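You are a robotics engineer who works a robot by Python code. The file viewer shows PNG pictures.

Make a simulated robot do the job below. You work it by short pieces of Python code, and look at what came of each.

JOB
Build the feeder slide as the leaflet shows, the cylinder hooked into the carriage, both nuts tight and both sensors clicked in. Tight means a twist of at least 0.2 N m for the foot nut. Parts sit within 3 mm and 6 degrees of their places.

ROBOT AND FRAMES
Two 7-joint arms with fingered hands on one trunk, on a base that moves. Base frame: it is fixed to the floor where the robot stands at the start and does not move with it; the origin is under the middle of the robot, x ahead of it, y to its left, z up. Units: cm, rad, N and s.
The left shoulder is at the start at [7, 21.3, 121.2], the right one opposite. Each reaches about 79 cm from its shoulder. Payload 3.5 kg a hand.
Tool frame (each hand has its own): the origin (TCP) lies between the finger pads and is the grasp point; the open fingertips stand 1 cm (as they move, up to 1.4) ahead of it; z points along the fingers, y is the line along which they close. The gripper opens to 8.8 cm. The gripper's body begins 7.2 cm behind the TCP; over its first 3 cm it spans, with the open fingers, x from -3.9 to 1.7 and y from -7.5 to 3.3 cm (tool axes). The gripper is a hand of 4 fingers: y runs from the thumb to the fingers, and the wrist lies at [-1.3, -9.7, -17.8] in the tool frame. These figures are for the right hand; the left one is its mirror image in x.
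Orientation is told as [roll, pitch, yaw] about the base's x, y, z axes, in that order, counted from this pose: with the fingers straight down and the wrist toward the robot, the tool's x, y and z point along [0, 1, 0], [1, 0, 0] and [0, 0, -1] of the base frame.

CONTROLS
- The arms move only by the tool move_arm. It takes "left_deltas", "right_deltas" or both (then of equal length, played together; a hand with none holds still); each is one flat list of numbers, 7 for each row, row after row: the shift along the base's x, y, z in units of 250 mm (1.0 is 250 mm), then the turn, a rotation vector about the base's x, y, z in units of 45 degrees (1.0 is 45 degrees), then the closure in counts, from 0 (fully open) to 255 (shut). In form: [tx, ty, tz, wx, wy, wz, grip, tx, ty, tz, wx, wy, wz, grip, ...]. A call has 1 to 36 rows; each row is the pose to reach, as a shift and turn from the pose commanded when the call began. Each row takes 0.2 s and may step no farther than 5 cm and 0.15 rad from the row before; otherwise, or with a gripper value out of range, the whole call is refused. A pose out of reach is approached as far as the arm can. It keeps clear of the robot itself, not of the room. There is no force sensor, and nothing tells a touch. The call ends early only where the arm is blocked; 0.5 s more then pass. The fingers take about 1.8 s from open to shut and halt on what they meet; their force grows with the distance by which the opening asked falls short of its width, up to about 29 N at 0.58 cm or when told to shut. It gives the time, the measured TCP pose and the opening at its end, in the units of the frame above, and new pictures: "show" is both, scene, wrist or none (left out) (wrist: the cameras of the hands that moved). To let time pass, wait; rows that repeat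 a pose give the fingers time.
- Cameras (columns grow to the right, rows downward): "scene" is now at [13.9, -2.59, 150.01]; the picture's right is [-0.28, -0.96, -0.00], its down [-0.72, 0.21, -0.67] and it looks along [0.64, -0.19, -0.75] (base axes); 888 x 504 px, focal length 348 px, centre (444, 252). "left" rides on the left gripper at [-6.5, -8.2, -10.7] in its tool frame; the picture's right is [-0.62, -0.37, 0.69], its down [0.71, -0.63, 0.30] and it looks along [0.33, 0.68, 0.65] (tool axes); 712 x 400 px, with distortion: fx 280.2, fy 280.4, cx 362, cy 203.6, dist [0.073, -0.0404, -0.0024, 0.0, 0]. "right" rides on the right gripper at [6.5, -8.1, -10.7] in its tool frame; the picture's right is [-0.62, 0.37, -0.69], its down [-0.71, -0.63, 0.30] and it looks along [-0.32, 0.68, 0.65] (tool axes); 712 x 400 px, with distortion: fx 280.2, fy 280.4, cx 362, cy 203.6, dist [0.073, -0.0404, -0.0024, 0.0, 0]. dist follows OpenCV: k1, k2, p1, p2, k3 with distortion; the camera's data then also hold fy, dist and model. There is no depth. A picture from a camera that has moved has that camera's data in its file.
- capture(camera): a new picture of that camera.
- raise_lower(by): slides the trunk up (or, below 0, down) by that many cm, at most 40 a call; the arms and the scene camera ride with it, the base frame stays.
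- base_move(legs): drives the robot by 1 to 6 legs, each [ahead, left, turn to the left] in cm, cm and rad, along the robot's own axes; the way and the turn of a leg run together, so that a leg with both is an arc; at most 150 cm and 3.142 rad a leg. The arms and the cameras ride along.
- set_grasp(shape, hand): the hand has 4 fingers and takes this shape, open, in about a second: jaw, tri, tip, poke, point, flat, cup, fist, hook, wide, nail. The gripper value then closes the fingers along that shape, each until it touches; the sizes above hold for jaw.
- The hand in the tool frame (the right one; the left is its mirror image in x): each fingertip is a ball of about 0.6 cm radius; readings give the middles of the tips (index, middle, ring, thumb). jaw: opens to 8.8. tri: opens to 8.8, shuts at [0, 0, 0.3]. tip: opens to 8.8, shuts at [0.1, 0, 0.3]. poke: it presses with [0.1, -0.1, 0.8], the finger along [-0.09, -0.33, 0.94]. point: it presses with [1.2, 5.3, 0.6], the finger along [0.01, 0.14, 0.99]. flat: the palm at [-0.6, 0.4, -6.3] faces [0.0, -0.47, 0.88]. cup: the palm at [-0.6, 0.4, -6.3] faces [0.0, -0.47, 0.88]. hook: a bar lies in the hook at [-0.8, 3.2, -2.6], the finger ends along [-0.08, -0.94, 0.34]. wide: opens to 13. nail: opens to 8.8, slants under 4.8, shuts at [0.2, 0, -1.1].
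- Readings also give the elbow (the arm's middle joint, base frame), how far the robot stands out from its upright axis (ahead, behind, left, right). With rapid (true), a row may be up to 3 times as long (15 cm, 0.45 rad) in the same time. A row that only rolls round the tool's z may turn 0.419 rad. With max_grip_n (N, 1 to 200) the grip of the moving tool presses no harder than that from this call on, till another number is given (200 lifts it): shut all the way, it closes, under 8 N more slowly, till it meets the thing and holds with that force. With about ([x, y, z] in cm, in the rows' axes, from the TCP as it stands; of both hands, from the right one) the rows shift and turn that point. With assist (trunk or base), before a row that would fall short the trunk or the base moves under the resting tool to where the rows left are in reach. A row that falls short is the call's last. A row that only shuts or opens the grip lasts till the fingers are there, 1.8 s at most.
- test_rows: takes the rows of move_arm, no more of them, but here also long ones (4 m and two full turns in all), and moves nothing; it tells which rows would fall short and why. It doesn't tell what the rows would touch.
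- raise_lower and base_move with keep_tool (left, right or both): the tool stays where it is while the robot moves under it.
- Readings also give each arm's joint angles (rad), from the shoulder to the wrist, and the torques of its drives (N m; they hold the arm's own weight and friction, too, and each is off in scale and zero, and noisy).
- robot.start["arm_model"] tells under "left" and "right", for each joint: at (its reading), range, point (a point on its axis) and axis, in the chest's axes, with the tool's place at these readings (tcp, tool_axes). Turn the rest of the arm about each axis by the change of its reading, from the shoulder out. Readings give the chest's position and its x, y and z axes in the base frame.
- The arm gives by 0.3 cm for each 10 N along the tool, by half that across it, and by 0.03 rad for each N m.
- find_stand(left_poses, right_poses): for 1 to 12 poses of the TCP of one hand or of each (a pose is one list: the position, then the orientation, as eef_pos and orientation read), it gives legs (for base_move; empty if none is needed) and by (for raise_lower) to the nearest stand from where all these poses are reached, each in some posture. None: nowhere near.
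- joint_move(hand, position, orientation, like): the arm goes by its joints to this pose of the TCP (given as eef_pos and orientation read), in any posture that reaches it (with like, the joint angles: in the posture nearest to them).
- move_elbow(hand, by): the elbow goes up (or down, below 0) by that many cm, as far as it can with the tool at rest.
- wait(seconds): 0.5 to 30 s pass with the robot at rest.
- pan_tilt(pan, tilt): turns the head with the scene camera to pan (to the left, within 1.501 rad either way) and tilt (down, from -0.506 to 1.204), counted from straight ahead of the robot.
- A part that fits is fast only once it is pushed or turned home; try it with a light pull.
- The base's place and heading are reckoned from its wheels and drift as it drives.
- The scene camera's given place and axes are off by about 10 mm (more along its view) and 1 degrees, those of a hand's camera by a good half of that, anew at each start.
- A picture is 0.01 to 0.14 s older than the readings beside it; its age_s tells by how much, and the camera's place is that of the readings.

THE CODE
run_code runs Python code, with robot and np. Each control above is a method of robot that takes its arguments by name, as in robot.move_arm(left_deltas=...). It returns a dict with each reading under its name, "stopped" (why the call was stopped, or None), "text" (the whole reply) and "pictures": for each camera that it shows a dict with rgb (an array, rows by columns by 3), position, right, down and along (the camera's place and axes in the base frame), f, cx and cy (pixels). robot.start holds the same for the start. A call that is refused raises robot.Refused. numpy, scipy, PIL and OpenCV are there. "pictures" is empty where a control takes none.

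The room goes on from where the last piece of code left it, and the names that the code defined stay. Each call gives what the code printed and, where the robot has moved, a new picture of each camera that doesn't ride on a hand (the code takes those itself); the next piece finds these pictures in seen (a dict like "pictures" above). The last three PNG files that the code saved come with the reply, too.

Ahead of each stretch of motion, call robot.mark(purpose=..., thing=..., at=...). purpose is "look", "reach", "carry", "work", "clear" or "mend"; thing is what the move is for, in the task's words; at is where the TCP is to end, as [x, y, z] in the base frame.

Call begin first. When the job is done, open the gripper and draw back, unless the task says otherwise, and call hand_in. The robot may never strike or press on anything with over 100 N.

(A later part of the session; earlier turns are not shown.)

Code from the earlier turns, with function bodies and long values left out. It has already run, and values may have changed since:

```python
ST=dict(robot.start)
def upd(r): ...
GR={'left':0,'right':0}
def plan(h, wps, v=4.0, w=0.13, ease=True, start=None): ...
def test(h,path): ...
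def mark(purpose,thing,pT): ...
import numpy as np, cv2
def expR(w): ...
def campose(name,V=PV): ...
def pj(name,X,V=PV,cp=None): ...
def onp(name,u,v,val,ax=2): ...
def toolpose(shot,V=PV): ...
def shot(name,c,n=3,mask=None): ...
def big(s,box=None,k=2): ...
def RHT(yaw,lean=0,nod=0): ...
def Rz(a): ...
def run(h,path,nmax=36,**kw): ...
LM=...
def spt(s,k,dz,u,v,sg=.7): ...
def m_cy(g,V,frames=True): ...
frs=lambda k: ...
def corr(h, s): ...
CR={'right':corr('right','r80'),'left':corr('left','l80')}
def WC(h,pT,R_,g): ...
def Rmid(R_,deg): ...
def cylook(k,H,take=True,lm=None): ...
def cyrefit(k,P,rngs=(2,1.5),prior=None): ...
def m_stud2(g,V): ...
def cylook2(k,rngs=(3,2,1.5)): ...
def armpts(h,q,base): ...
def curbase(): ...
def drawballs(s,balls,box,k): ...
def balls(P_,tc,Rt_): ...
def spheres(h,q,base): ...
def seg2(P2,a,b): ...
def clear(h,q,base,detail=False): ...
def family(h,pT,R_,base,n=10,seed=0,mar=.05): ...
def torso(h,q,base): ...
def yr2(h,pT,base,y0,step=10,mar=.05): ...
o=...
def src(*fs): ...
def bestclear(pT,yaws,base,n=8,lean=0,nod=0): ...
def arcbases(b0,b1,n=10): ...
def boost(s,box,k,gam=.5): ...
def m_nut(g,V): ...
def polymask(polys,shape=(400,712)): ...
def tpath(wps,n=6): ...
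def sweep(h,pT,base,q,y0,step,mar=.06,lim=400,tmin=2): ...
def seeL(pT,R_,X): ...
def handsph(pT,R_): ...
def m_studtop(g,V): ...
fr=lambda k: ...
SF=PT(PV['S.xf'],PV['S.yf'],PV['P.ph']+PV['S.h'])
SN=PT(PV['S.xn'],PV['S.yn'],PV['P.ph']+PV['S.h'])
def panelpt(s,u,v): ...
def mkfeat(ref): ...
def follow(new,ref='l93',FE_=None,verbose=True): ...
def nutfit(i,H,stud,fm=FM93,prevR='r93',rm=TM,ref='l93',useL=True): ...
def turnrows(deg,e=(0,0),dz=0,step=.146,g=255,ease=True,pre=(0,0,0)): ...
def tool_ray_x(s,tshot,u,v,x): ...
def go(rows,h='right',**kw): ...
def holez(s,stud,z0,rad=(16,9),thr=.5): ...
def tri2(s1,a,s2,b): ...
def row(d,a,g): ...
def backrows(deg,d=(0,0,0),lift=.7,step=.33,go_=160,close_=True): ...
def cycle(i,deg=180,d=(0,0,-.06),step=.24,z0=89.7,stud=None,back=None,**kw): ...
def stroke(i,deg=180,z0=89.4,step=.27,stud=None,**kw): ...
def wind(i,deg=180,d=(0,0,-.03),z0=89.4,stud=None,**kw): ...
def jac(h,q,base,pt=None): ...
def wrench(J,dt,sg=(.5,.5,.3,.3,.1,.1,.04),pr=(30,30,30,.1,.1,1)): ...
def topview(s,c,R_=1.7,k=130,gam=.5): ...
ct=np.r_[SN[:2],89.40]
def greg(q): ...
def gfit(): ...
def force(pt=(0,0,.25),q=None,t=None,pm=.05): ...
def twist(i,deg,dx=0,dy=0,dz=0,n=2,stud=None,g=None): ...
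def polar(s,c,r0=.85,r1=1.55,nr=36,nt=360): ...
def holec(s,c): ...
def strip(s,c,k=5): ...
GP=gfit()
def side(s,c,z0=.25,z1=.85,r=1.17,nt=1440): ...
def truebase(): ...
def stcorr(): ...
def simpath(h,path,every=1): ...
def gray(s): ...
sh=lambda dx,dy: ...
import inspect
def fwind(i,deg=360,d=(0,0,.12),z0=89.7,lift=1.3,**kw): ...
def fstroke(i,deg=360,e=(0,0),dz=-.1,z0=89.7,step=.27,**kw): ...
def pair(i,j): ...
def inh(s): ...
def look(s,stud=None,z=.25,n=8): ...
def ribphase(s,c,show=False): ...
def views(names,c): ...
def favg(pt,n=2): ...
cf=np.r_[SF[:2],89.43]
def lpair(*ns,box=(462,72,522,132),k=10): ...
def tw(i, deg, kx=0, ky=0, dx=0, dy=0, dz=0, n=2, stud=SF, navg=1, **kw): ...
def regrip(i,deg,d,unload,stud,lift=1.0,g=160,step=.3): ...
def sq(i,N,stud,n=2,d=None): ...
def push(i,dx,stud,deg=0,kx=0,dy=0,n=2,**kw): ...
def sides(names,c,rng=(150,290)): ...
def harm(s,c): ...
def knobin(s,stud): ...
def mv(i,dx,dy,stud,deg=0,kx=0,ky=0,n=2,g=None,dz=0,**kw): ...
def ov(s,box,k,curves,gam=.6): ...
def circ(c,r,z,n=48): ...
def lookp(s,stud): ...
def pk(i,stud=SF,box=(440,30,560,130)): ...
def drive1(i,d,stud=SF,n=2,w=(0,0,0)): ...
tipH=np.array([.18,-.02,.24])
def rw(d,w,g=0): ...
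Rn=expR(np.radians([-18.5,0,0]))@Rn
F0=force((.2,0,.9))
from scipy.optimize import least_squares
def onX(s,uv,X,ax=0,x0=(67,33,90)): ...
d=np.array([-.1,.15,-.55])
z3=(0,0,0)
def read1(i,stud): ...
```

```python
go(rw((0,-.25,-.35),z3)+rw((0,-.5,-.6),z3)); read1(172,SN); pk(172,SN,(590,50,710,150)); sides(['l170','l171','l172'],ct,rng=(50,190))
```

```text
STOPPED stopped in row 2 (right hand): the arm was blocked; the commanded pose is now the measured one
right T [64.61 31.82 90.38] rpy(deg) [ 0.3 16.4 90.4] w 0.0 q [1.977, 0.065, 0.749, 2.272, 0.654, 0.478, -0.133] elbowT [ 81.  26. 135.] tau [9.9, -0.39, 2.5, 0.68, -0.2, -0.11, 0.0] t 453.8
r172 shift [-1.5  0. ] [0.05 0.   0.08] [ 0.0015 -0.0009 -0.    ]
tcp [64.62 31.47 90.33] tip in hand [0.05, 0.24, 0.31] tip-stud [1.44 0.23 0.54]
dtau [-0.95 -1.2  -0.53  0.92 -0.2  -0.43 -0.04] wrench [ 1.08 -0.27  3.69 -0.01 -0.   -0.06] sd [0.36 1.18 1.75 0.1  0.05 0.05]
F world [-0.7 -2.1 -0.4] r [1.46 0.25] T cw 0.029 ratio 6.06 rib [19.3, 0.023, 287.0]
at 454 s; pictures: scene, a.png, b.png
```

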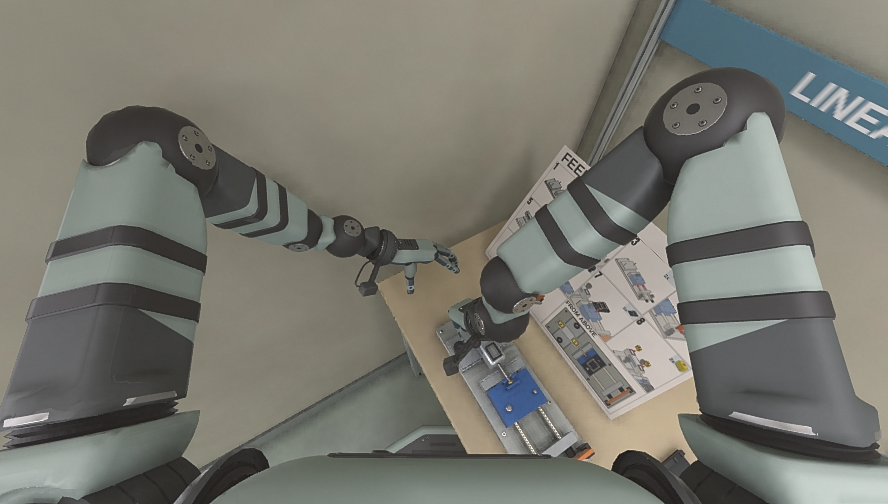

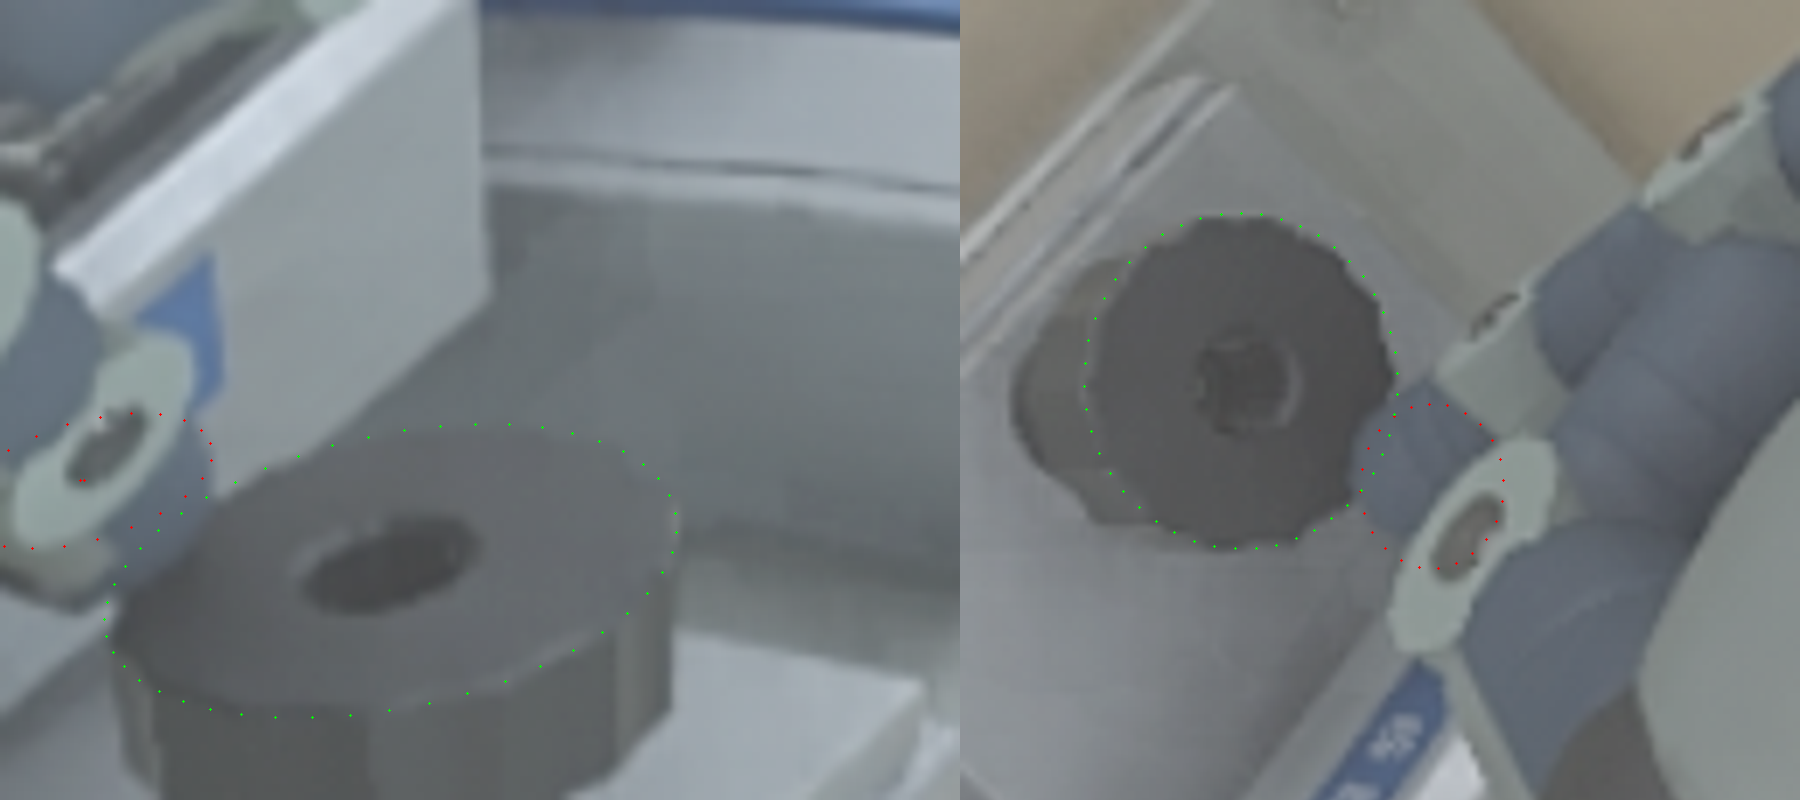

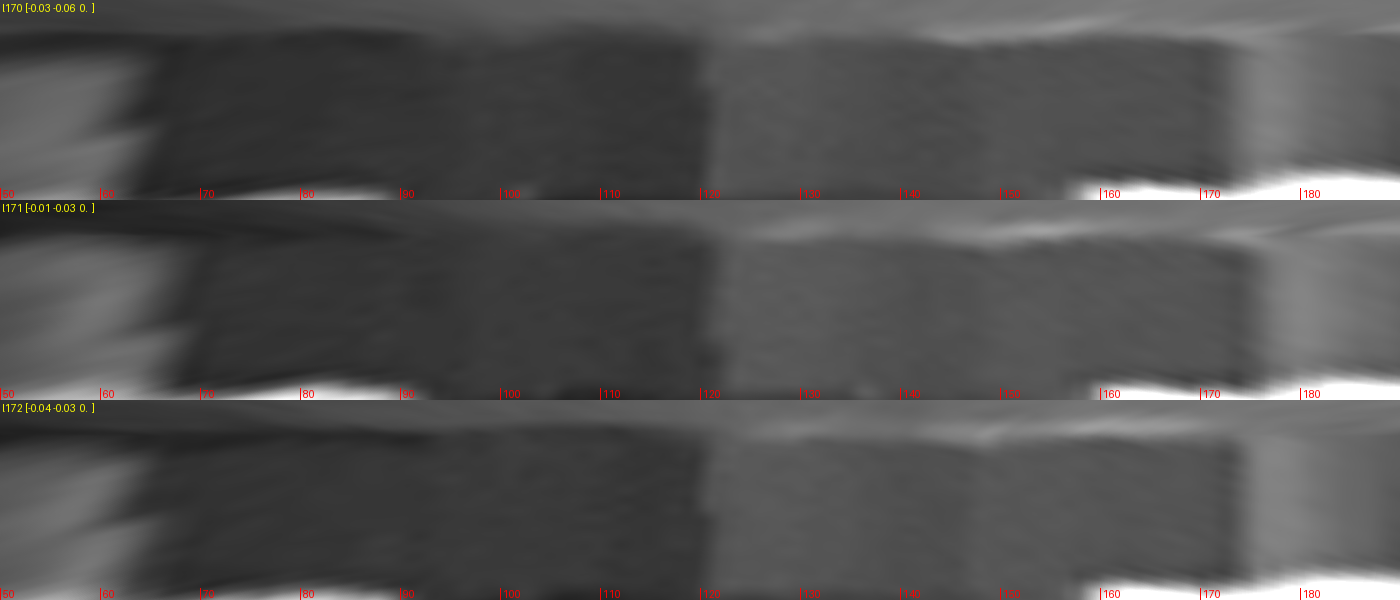

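```python
S_=[('153',[1.946,0.365,0.255,2.398,-0.188,0.888,-1.014],[7.95,-0.59,0.46,5.46,0.27,-0.42,-0.03],(-.7,2.4,.35)),
('154',[1.958,-0.056,0.445,2.407,0.635,1.025,0.332],[6.44,0.9,-1.05,8.95,0.52,-2.1,-0.13],(-.7,2.1,.5)),
('155',[1.866,-0.215,0.613,2.356,1.216,0.787,1.14],[4.7,-0.26,2.7,8.92,-1.37,-1.03,-0.03],(-.7,1.8,.3)),
('160',[1.885,0.634,0.527,2.349,0.168,0.81,-0.983],[4.32,-1.65,-0.61,3.32,1.06,-1.49,-0.12],(.2,-.1,.9)),
('161',[1.883,0.651,0.517,2.367,0.148,0.827,-1.009],[3.62,-1.4,-1.66,4.07,1.5,-1.57,-0.22],(.27,.33,1)),
('162',[1.986,0.464,0.569,2.283,0.443,0.559,-0.628],[3.91,-1.24,-1.51,5.17,1.71,-1.79,-0.18],(.16,0,.9)),
('163',[1.984,0.459,0.569,2.279,0.442,0.557,-0.632],[-1.05,-1.89,-3.75,6.18,2.16,-2.84,-0.33],(.16,0,.9)),
('164',[1.988,0.473,0.56,2.297,0.433,0.576,-0.642],[-1.32,-1.32,-5.45,7.69,3.13,-3.38,-0.49],(.2,.2,.97)),
('165',[1.974,0.51,0.569,2.311,0.429,0.602,-0.674],[-6.98,-1.54,-9.37,9.49,4.98,-4.91,-0.72],(.1,.4,1.)),
('167',[2.005,0.391,0.6,2.203,0.538,0.351,-0.538],[6.21,-0.61,-0.3,3.64,0.96,-1.08,-0.17],(.2,0,.87)),
('168',[2.011,0.408,0.592,2.232,0.527,0.393,-0.541],[-2.58,-1.65,-4.47,10.17,2.35,-3.81,-0.36],(.27,.15,.97)),
('171',[1.972,0.063,0.752,2.264,0.66,0.464,-0.138],[-1.62,-2.25,-2.07,11.98,0.26,-4.71,-0.26],(.19,0,.9))]
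Js=[jac('right',q,curbase(),pt=pt).T[:,:3] for n,q,t,pt in S_]; Ds=[np.array(t)-greg(q)@GP for n,q,t,pt in S_]
sg2=np.array([.7,.6,.4,.6,.15,.15,.1]); sc=np.ones(7)
def fits(sc): return [np.linalg.lstsq(J*sc[:,None]/sg2[:,None],D/sg2,rcond=None)[0] for J,D in zip(Js,Ds)]
def res(sc): return np.r_[np.concatenate([((J*sc[:,None])@F-D)/sg2 for J,D,F in zip(Js,Ds,fits(sc))]),(sc-1)/.1]
o_=least_squares(res,sc); print(o_.x.round(2),o_.cost,.5*(res(sc)**2).sum())
for (n,q,t,pt),J,D,F,F1 in zip(S_,Js,Ds,fits(o_.x),fits(sc)):
    Rt=toolpose('r'+n)[0]; print(n,'raw',(Rt@F1).round(1),'scaled',(Rt@F).round(1),'res',((J*o_.x[:,None])@F-D).round(2))
print(Js[-1].round(3)); print(Js[-2].round(3))
```

```text
[1.02 0.89 0.82 1.21 0.83 0.96 1.14] 18.111108478795778 64.17820974122253
153 raw [ -0.5 -10.2   6.2] scaled [-0.2 -9.1  3.7] res [ 0.65 -0.3  -0.22 -0.14 -0.   -0.07  0.06]
154 raw [ -1.2 -19.3   8.8] scaled [  0.2 -16.2   3.5] res [-0.23 -0.44  0.02  0.03  0.05  0.02  0.02]
155 raw [ -9.9 -17.3   8.3] scaled [ -9.9 -15.6   4.2] res [-0.34 -0.46  0.55 -0.53  0.11 -0.13 -0.03]
160 raw [ -3.4  -5.1 -12. ] scaled [ -2.8  -5.3 -13.8] res [-0.35 -0.33  0.03  0.25  0.03  0.11  0.07]
161 raw [ -2.7  -7.8 -10.9] scaled [ -1.9  -8.2 -13.1] res [-0.3  -0.41  0.17  0.19  0.07  0.09  0.08]
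162 raw [ -0.9 -10.5  -9.9] scaled [  0.2 -10.9 -11.9] res [ 0.33 -0.03 -0.08 -0.37 -0.03 -0.09 -0.03]
163 raw [ -3.2 -11.4 -23.5] scaled [ -1.7 -11.9 -26.5] res [ 0.21 -0.1  -0.09 -0.14  0.02 -0.03  0.08]
164 raw [ -1.5 -17.  -19.7] scaled [  0.6 -17.7 -23.1] res [ 0.05 -0.33  0.08 -0.05  0.06 -0.    0.07]
165 raw [ -1.4 -23.3 -29.7] scaled [  1.6 -24.5 -34.9] res [ 0.02 -0.36 -0.24  0.39  0.    0.1   0.1 ]
167 raw [ -0.9  -6.7 -10.1] scaled [ -0.1  -7.1 -11. ] res [-0.03 -0.41  0.2  -0.6   0.06 -0.1   0.04]
168 raw [ -4.8 -18.6 -21.8] scaled [ -3.1 -19.  -24.9] res [ 0.21 -0.38 -0.02 -0.44  0.02 -0.08  0.04]
171 raw [ -3.6 -22.7 -15.6] scaled [ -3.4 -21.5 -20.9] res [-0.11 -0.33  0.17 -0.03  0.04  0.   -0.02]
[[-0.176  0.219 -0.327]
 [-0.156  0.066 -0.09 ]
 [ 0.387  0.115 -0.214]
 [ 0.113 -0.415  0.142]
 [-0.271 -0.028  0.032]
 [-0.029  0.186 -0.094]
 [ 0.035  0.012 -0.009]]
[[-0.168  0.209 -0.372]
 [-0.138  0.002 -0.04 ]
 [ 0.308  0.22  -0.264]
 [ 0.264 -0.364  0.127]
 [-0.241 -0.116  0.082]
 [-0.108  0.165 -0.078]
 [ 0.034  0.012 -0.009]]
at 454 s; pictures: none, as the robot has not moved
```

```python
CR['right']=corr('right','r172'); Rt,ot=toolpose('r172'); tg=np.r_[SF[:2],92.2]
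mark('reach','foot nut 2 (tighten)',np.r_[SF[:2],89.2])
path=plan('right',[WC('right',ot+[.3,.2,1.7],Rt,0),WC('right',[68.5,31.6,93.2],expR(np.radians([-8,0,0]))@RHT(115),0),WC('right',tg,RHT(140),0)],v=2.5)
print(len(path)); simpath('right',path,3); r=test('right',path)
if 'every row' in r['text']:
    run('right',path); upd(robot.set_grasp(shape='tri',hand='right')); GR['right']=0
    go(row((0,0,0),0,160)); print(ST['right_fingertips']); kc=look('r173',SF); print((toolpose('r173')[1]-SF).round(2),ribphase('r173',cf),holec('r173',cf)-cf); big('r173').save('a.png')
```

```text
10
0 [64.8 32.  91.8] [ 2.02  0.08  0.77  2.26  0.66  0.42 -0.15] 0.0 [ 81.  25. 136.] {'panel': (15.8, 7), 'wedge': (25.1, 3), 'wall': (30.7, 0)} 9.5
3 [67.3 32.1 93.2] [ 2.03  0.36  0.68  2.3   0.4   0.41 -0.78] 0.0 [ 88.  19. 135.] {'panel': (15.8, 7), 'wedge': (20.8, 3), 'wall': (24.0, 0)} 9.6
6 [70.3 32.  93. ] [ 2.01  0.59  0.58  2.24  0.19  0.19 -1.41] 0.0 [ 92.  14. 133.] {'panel': (12.4, 7), 'wedge': (14.9, 2), 'wall': (19.6, 0)} 11.9
9 [72.7 31.9 92.2] [ 1.99  0.67  0.52  2.15  0.1  -0.02 -1.75] 0.02 [ 93.  12. 132.] {'panel': (9.3, 7), 'wedge': (10.9, 2), 'wall': (18.3, 0)} 15.3
every row is in reach
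right fingertips at the last pose, as now bent (base frame): [[78.9, 6.0, 91.9], [79.9, 6.0, 96.1], [81.2, 6.4, 96.8], [78.8, 5.3, 95.7]]
right T [72.46 32.02 92.09] rpy(deg) [  0.1   0.1 140.8] w 0.0 q [2.002, 0.698, 0.503, 2.18, 0.11, 0.005, -1.765] elbowT [ 93.  12. 132.] tau [10.59, -1.87, 3.62, 0.66, -0.66, -0.02, 0.08] t 456.9
right T [72.5  31.93 92.23] rpy(deg) [  0.2   0.1 140.6] w 3.02 q [2.002, 0.698, 0.503, 2.18, 0.11, 0.005, -1.765] elbowT [ 93.  12. 132.] tau [10.86, -1.72, 3.41, 0.47, -0.66, -0.02, 0.1] t 459.8
[[0.7, 2.18, 0.41], [-0.68, 2.24, 0.27], [-2.04, -0.66, -4.7], [0.04, -2.16, 0.35]]
r173 shift [-2.5 -2. ] [0.07 0.1  0.03] [-0.0003 -0.0011 -0.0004]
knob in hand [-0.01 -0.19  0.25] tcp z 92.13
[-0.15  0.12  4.08] (np.float64(3.1), np.float64(0.016), 192) [-0.00979107 -0.01136021  0.        ]
at 460 s; pictures: scene, a.png
```

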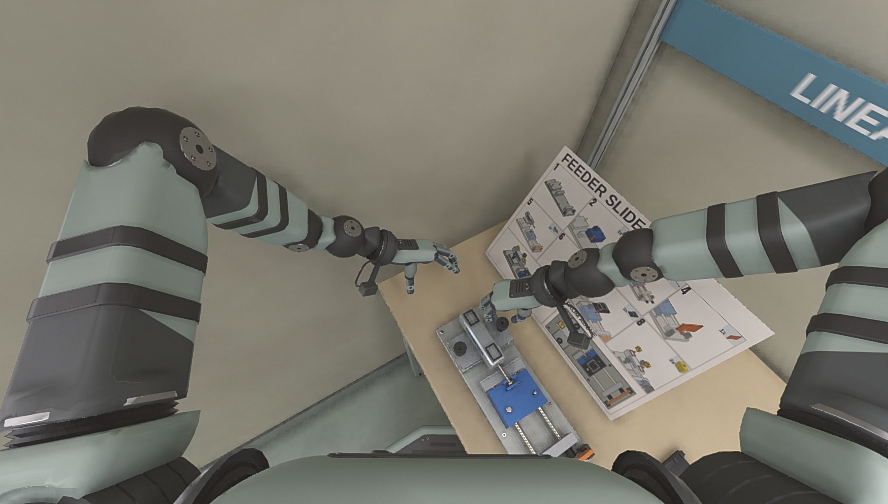

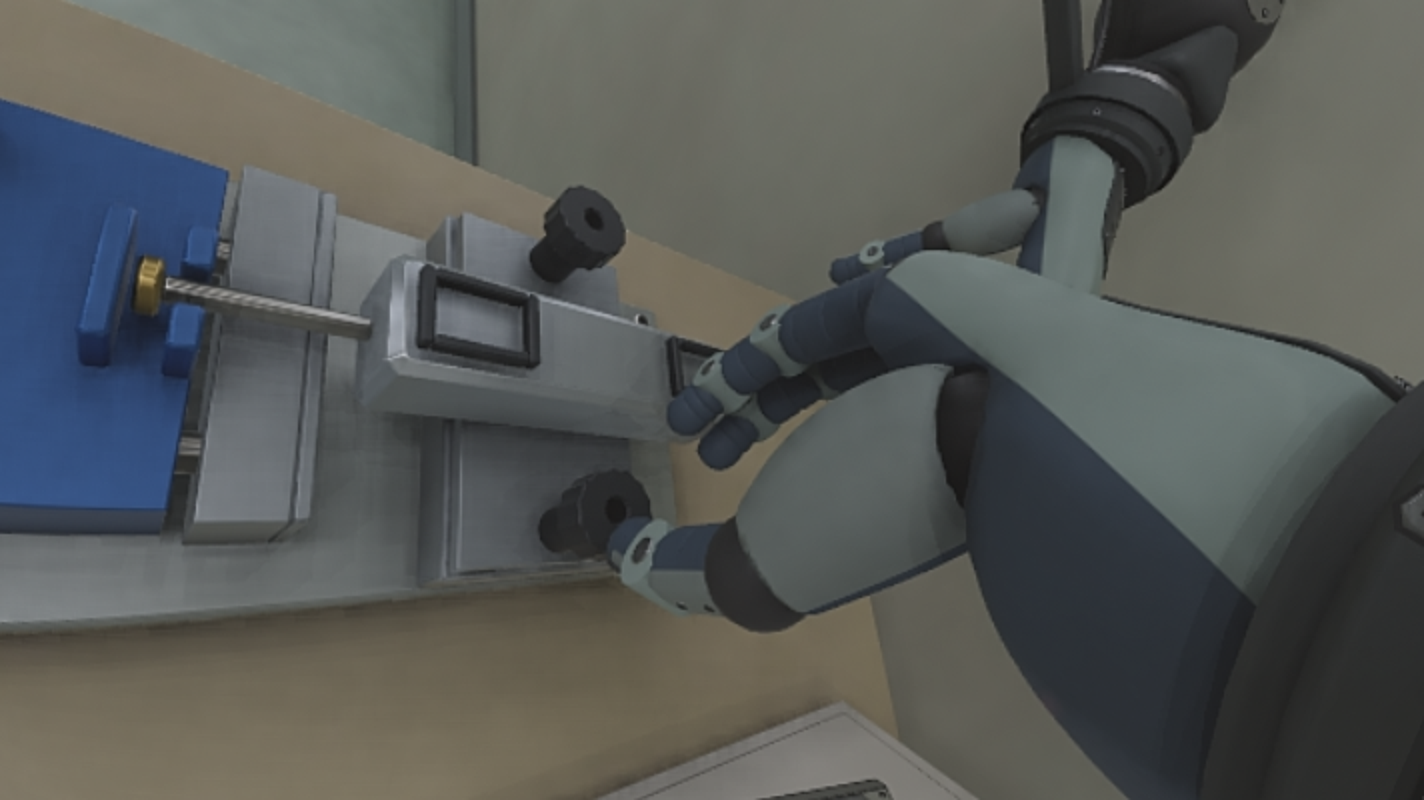

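```python
d=np.array([.13,-.1,-2.95]); a=np.radians(-7)
go(row(d*[.6,.6,.3],a*.5,160)+row(d*[1,1,.7],a,160)+row(d*[1,1,.95],a,160)+row(d,a,160)+row(d,a,255)+row(d,a,255)*3,max_grip_n=15); print(ST['right_fingertips'],ST['right_gripper_width'])
look('r174',SF); kc=knobin('r174',SF); print(kc,ribphase('r174',cf)); force(kc); views(['r169','r173','r174'],cf)
```

```text
right T [72.65 31.94 89.19] rpy(deg) [  0.3  -0.  134. ] w 1.7 q [1.894, 0.698, 0.496, 2.157, 0.051, 0.129, -1.742] elbowT [ 93.  13. 130.] tau [11.13, -1.56, 3.19, 1.37, -0.6, -0.14, 0.06] t 462.5
[[0.7, 1.26, 0.4], [-0.71, 1.4, 0.36], [-2.15, -0.49, -5.2], [0.06, -1.64, 0.21]] 1.7
r174 shift [-2.5 -0.5] [0.04 0.06 0.05] [-0.0014  0.0011 -0.0011]
knob in hand [ 0.04 -0.08  0.25] tcp z 89.1
[ 0.08616786 -0.10934515  0.3005068 ] (np.float64(3.1), np.float64(0.002), 163)
dtau [ 0.11 -0.07 -0.44  0.82  0.07 -0.1   0.01] wrench [ 0.69 -0.67 -0.55 -0.02 -0.01 -0.  ] sd [0.46 1.37 2.13 0.1  0.05 0.05]
at 462 s; pictures: scene, a.png
```

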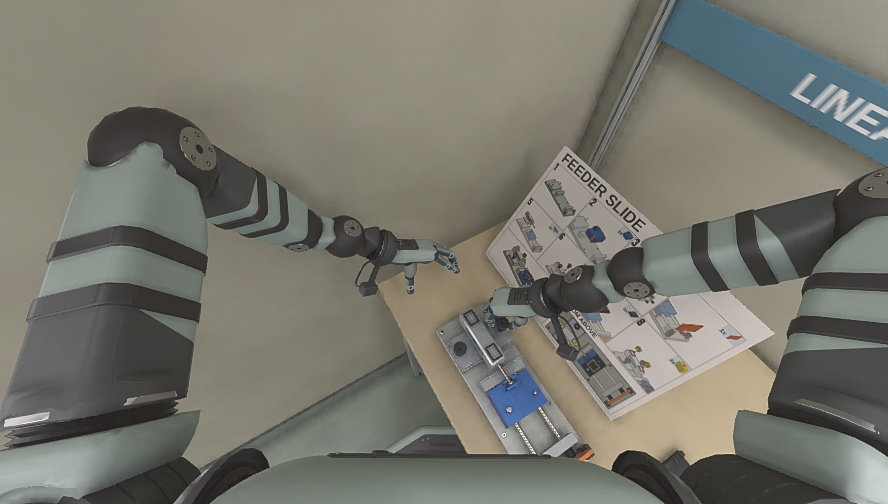

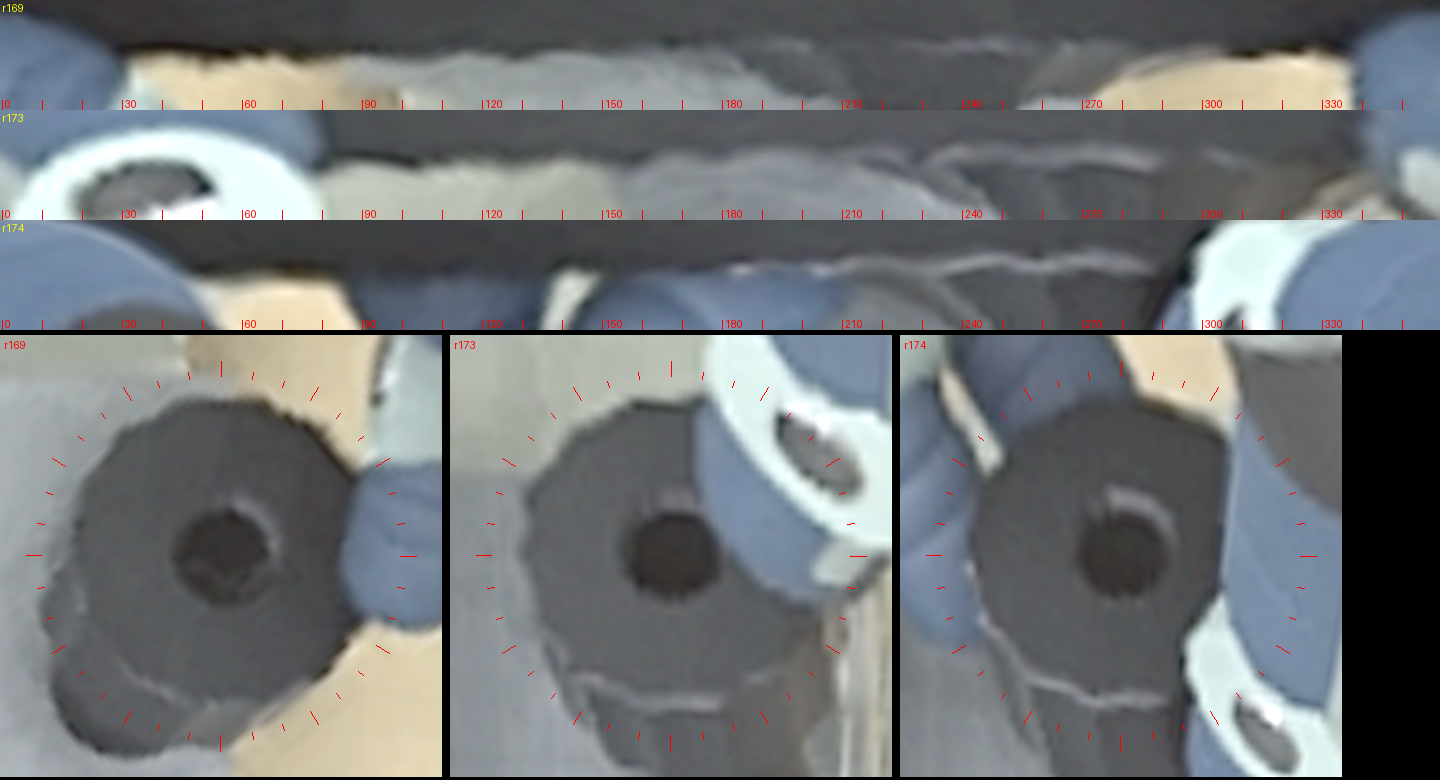

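```python
mark('work','foot nut 2 (tighten)',np.r_[SF[:2],89.2])
a=-np.radians(45); z3=(0,0,0)
go(row(z3,a/2,255)+row(z3,a,255)+row(z3,a,255)+row(z3,a,160)); print(ST['right_fingertips'])
look('r175',SF); kc=knobin('r175',SF); print(kc,ribphase('r175',cf)); views(['r169','r174','r175'],cf); sides(['r152','r158','r166','r175'],cf)
```

```text
right T [72.69 31.96 89.16] rpy(deg) [-0.1 -0.2 88.8] w 3.39 q [1.78, 0.639, 0.621, 2.346, 0.251, 0.876, -0.951] elbowT [ 93.  15. 128.] tau [10.24, -1.0, 2.82, 2.43, -0.46, 0.33, 0.06] t 464.6
[[0.71, 2.17, 0.3], [-0.81, 2.26, 0.31], [-2.12, -0.57, -4.71], [-0.11, -2.26, 0.19]]
r175 shift [-2.   1.5] [0.02 0.04 0.13] [-0.0006  0.0003 -0.0027]
knob in hand [-0.01 -0.08  0.25] tcp z 89.16
[ 0.02940984 -0.09347117  0.29963792] (np.float64(16.5), np.float64(0.018), 251)
at 465 s; pictures: scene, a.png, b.png
```

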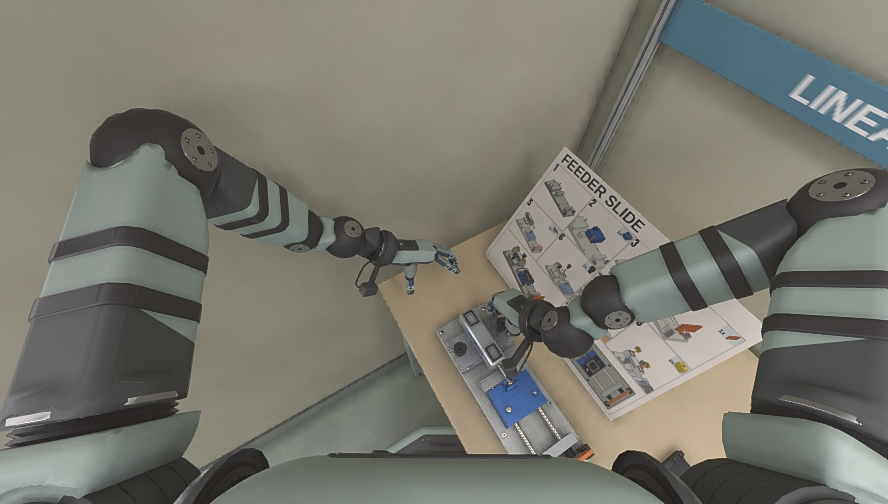

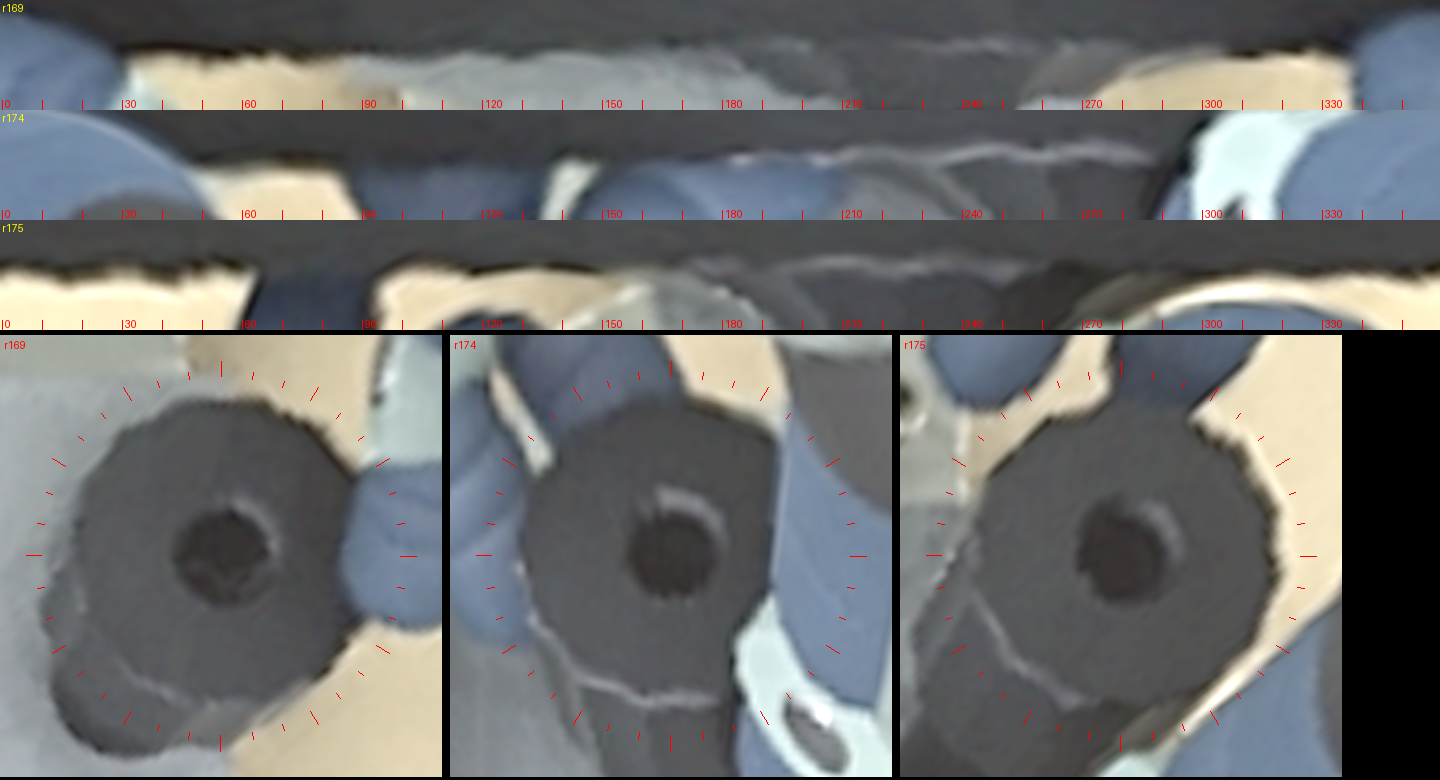

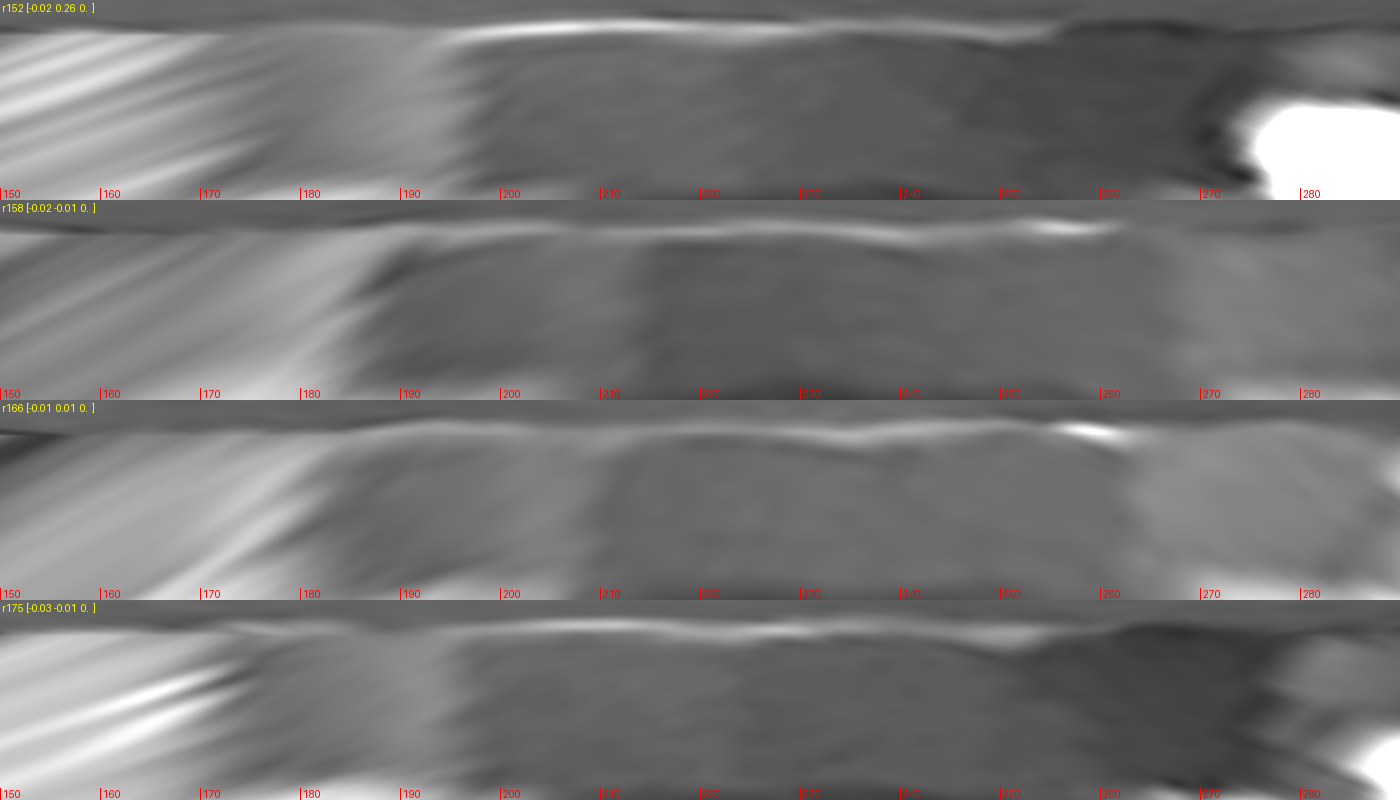

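```python
CR['right']=corr('right','r175'); Rt,ot=toolpose('r175')
tgt=np.r_[SF[:2]+[1.15,.3],89.42+.70]-Rn@tipH
mark('reach','foot nut 2 (check)',tgt)
path=plan('right',[WC('right',ot+[0,0,1.6],Rt,150),WC('right',tgt+[0,0,2.6],Rn,100)],v=1.6); print(len(path)); r=test('right',path)
if 'every row' in r['text']:
    run('right',path); upd(robot.set_grasp(shape='poke',hand='right')); GR['right']=0; print(ST['right_fingertips'])
    go(rw((0,0,-.7),z3)+rw((0,0,-1.4),z3)+rw((0,0,-1.9),z3))
    Rt,ot,tip=lookp('r176',SF); F0=force((.2,0,.9))*0; shot('l176','left',6,mask=LM); follow('l176'); print(ribphase('r176',cf)); pk(176)
```

```text
6
every row is in reach
right fingertips at the last pose, as now bent (base frame): [[80.5, 7.7, 92.0], [82.0, 7.3, 92.0], [82.8, 5.8, 97.6], [79.9, 3.4, 93.5]]
right T [74.07 32.24 93.08] rpy(deg) [ 0.2 18.7 91.1] w 5.35 q [2.046, 0.461, 0.703, 2.234, 0.649, 0.29, -0.552] elbowT [ 89.  18. 136.] tau [11.08, -1.28, 3.12, 0.11, -0.16, 0.37, 0.06] t 466.3
[[0.17, 0.35, 0.47], [-0.68, -0.35, -3.65], [-2.12, -0.71, -4.11], [1.01, 0.04, -3.25]]
right T [73.9  32.27 90.95] rpy(deg) [ 0.3 18.6 91. ] w 0.0 q [1.984, 0.447, 0.684, 2.199, 0.618, 0.332, -0.579] elbowT [ 89.  19. 134.] tau [11.42, -0.73, 3.1, -0.13, -0.23, 0.37, 0.02] t 468.9
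r176 shift [-3.  0.] [0.08 0.06 0.18] [ 0.0027  0.0004 -0.0001]
tcp [73.95 31.86 90.99] tip in hand [0.2, -0.02, 0.24] tip-stud [1.07 0.3  1.35]
dtau [-0.32 -0.06 -0.6   0.37 -0.04  0.12 -0.02] wrench [ 0.09  1.71  2.77 -0.03 -0.   -0.02] sd [0.4  1.1  1.49 0.1  0.05 0.05]
l176 follow n 15 res 0.1 1.12
(np.float64(16.9), np.float64(0.022), 273)
at 469 s; pictures: scene, a.png
```

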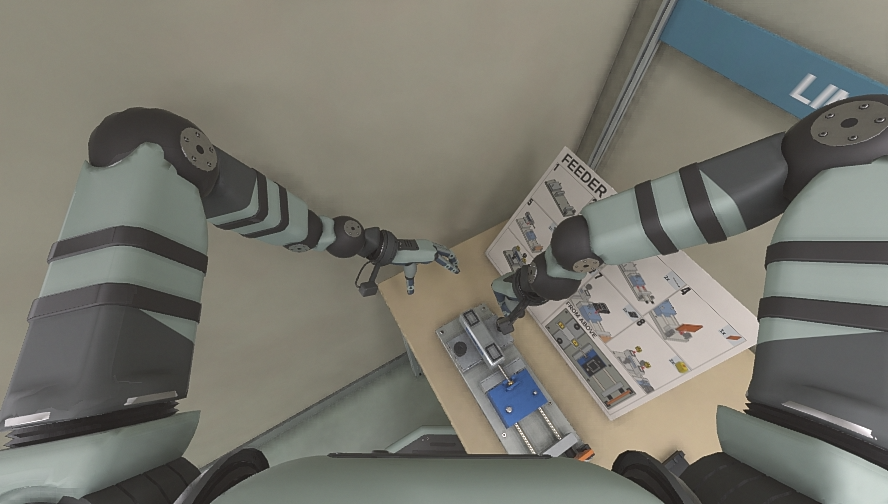

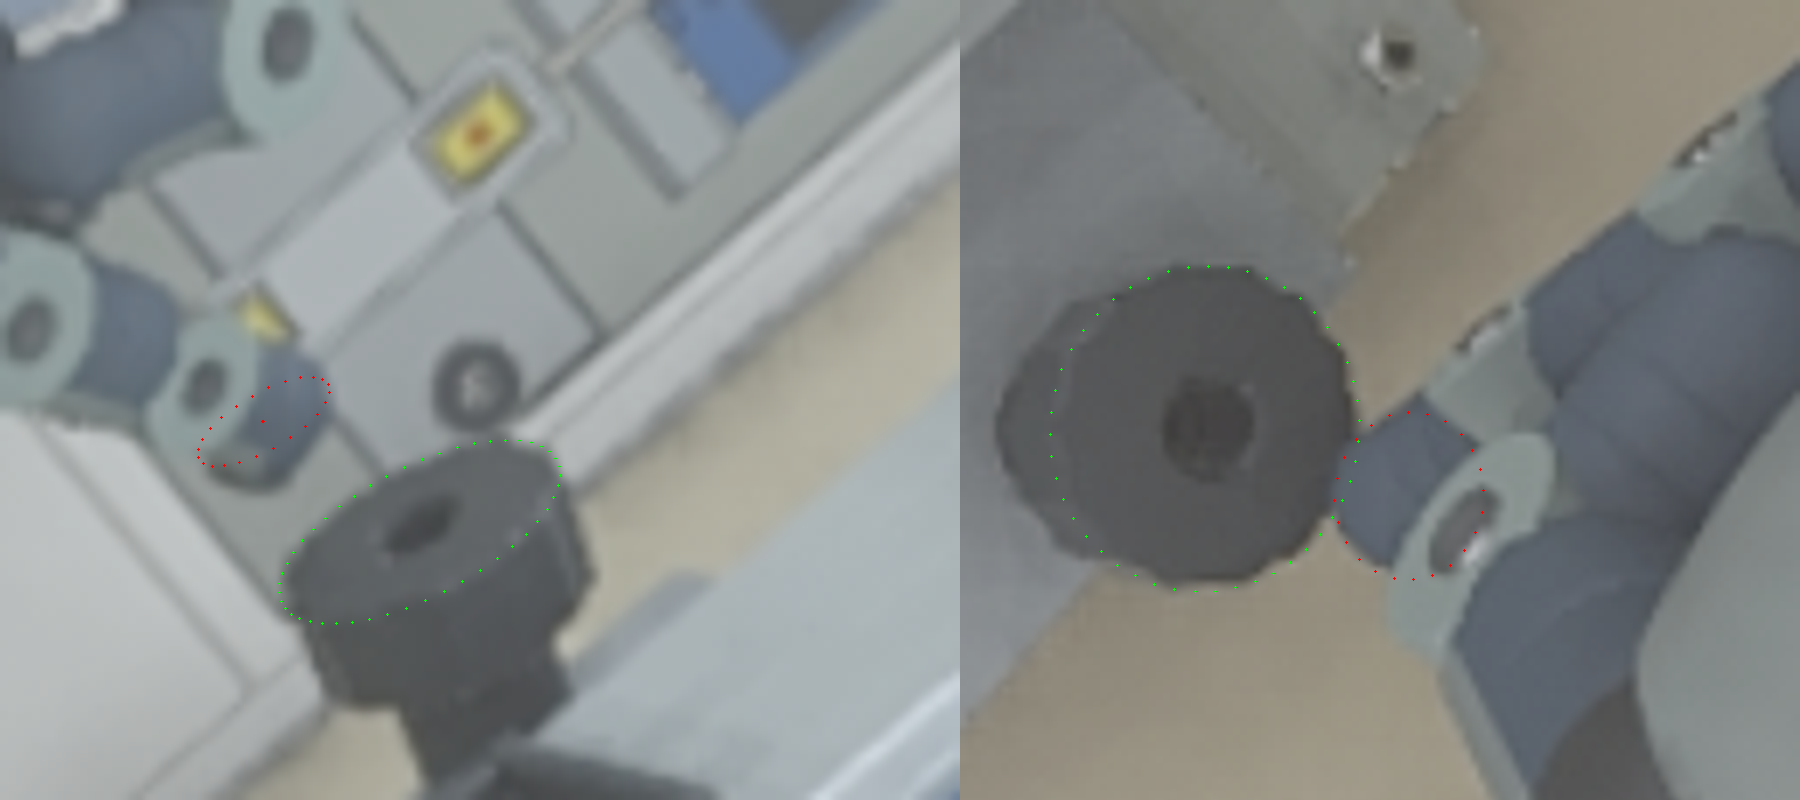

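```python
mark('work','foot nut 2 (check)',np.r_[SF[:2]+[1.2,-.3],90.3])
d=np.array([.08,0,-.66])
go(rw(d*[1,1,.5],z3)+rw(d,z3)+rw(d+[0,-.05,-.35],z3)+rw(d+[0,-.6,-.7],z3)+rw(d+[0,-1.2,-.95],z3)+rw(d+[0,-1.7,-1.15],z3)+rw(d+[0,-2.05,-1.3],z3))
read1(177,SF); pk(177); sides(['r168','r176','r177'],cf)
```

```text
right T [73.79 31.83 90.48] rpy(deg) [ 0.  17.  90.4] w 0.0 q [1.967, 0.471, 0.66, 2.229, 0.585, 0.407, -0.599] elbowT [ 90.  18. 133.] tau [-3.58, -1.66, -5.69, 10.54, 2.85, -4.23, -0.39] t 470.8
r177 shift [-4.  0.] [0.12 0.09 0.09] [ 0.0036 -0.0002  0.0005]
tcp [73.87 31.44 90.44] tip in hand [0.24, 0.07, 0.29] tip-stud [ 0.95 -0.04  0.72]
dtau [-15.11  -0.88  -9.29  10.76   3.06  -4.49  -0.43] wrench [  4.48 -13.14  27.94  -0.09  -0.02  -0.21] sd [0.41 1.14 1.6  0.1  0.05 0.05]
F world [ -4.6 -20.6 -23. ] r [ 0.99 -0.04] T cw 0.206 ratio 0.92 rib [15.9, 0.018, 238.0]
at 471 s; pictures: scene, a.png, b.png
```

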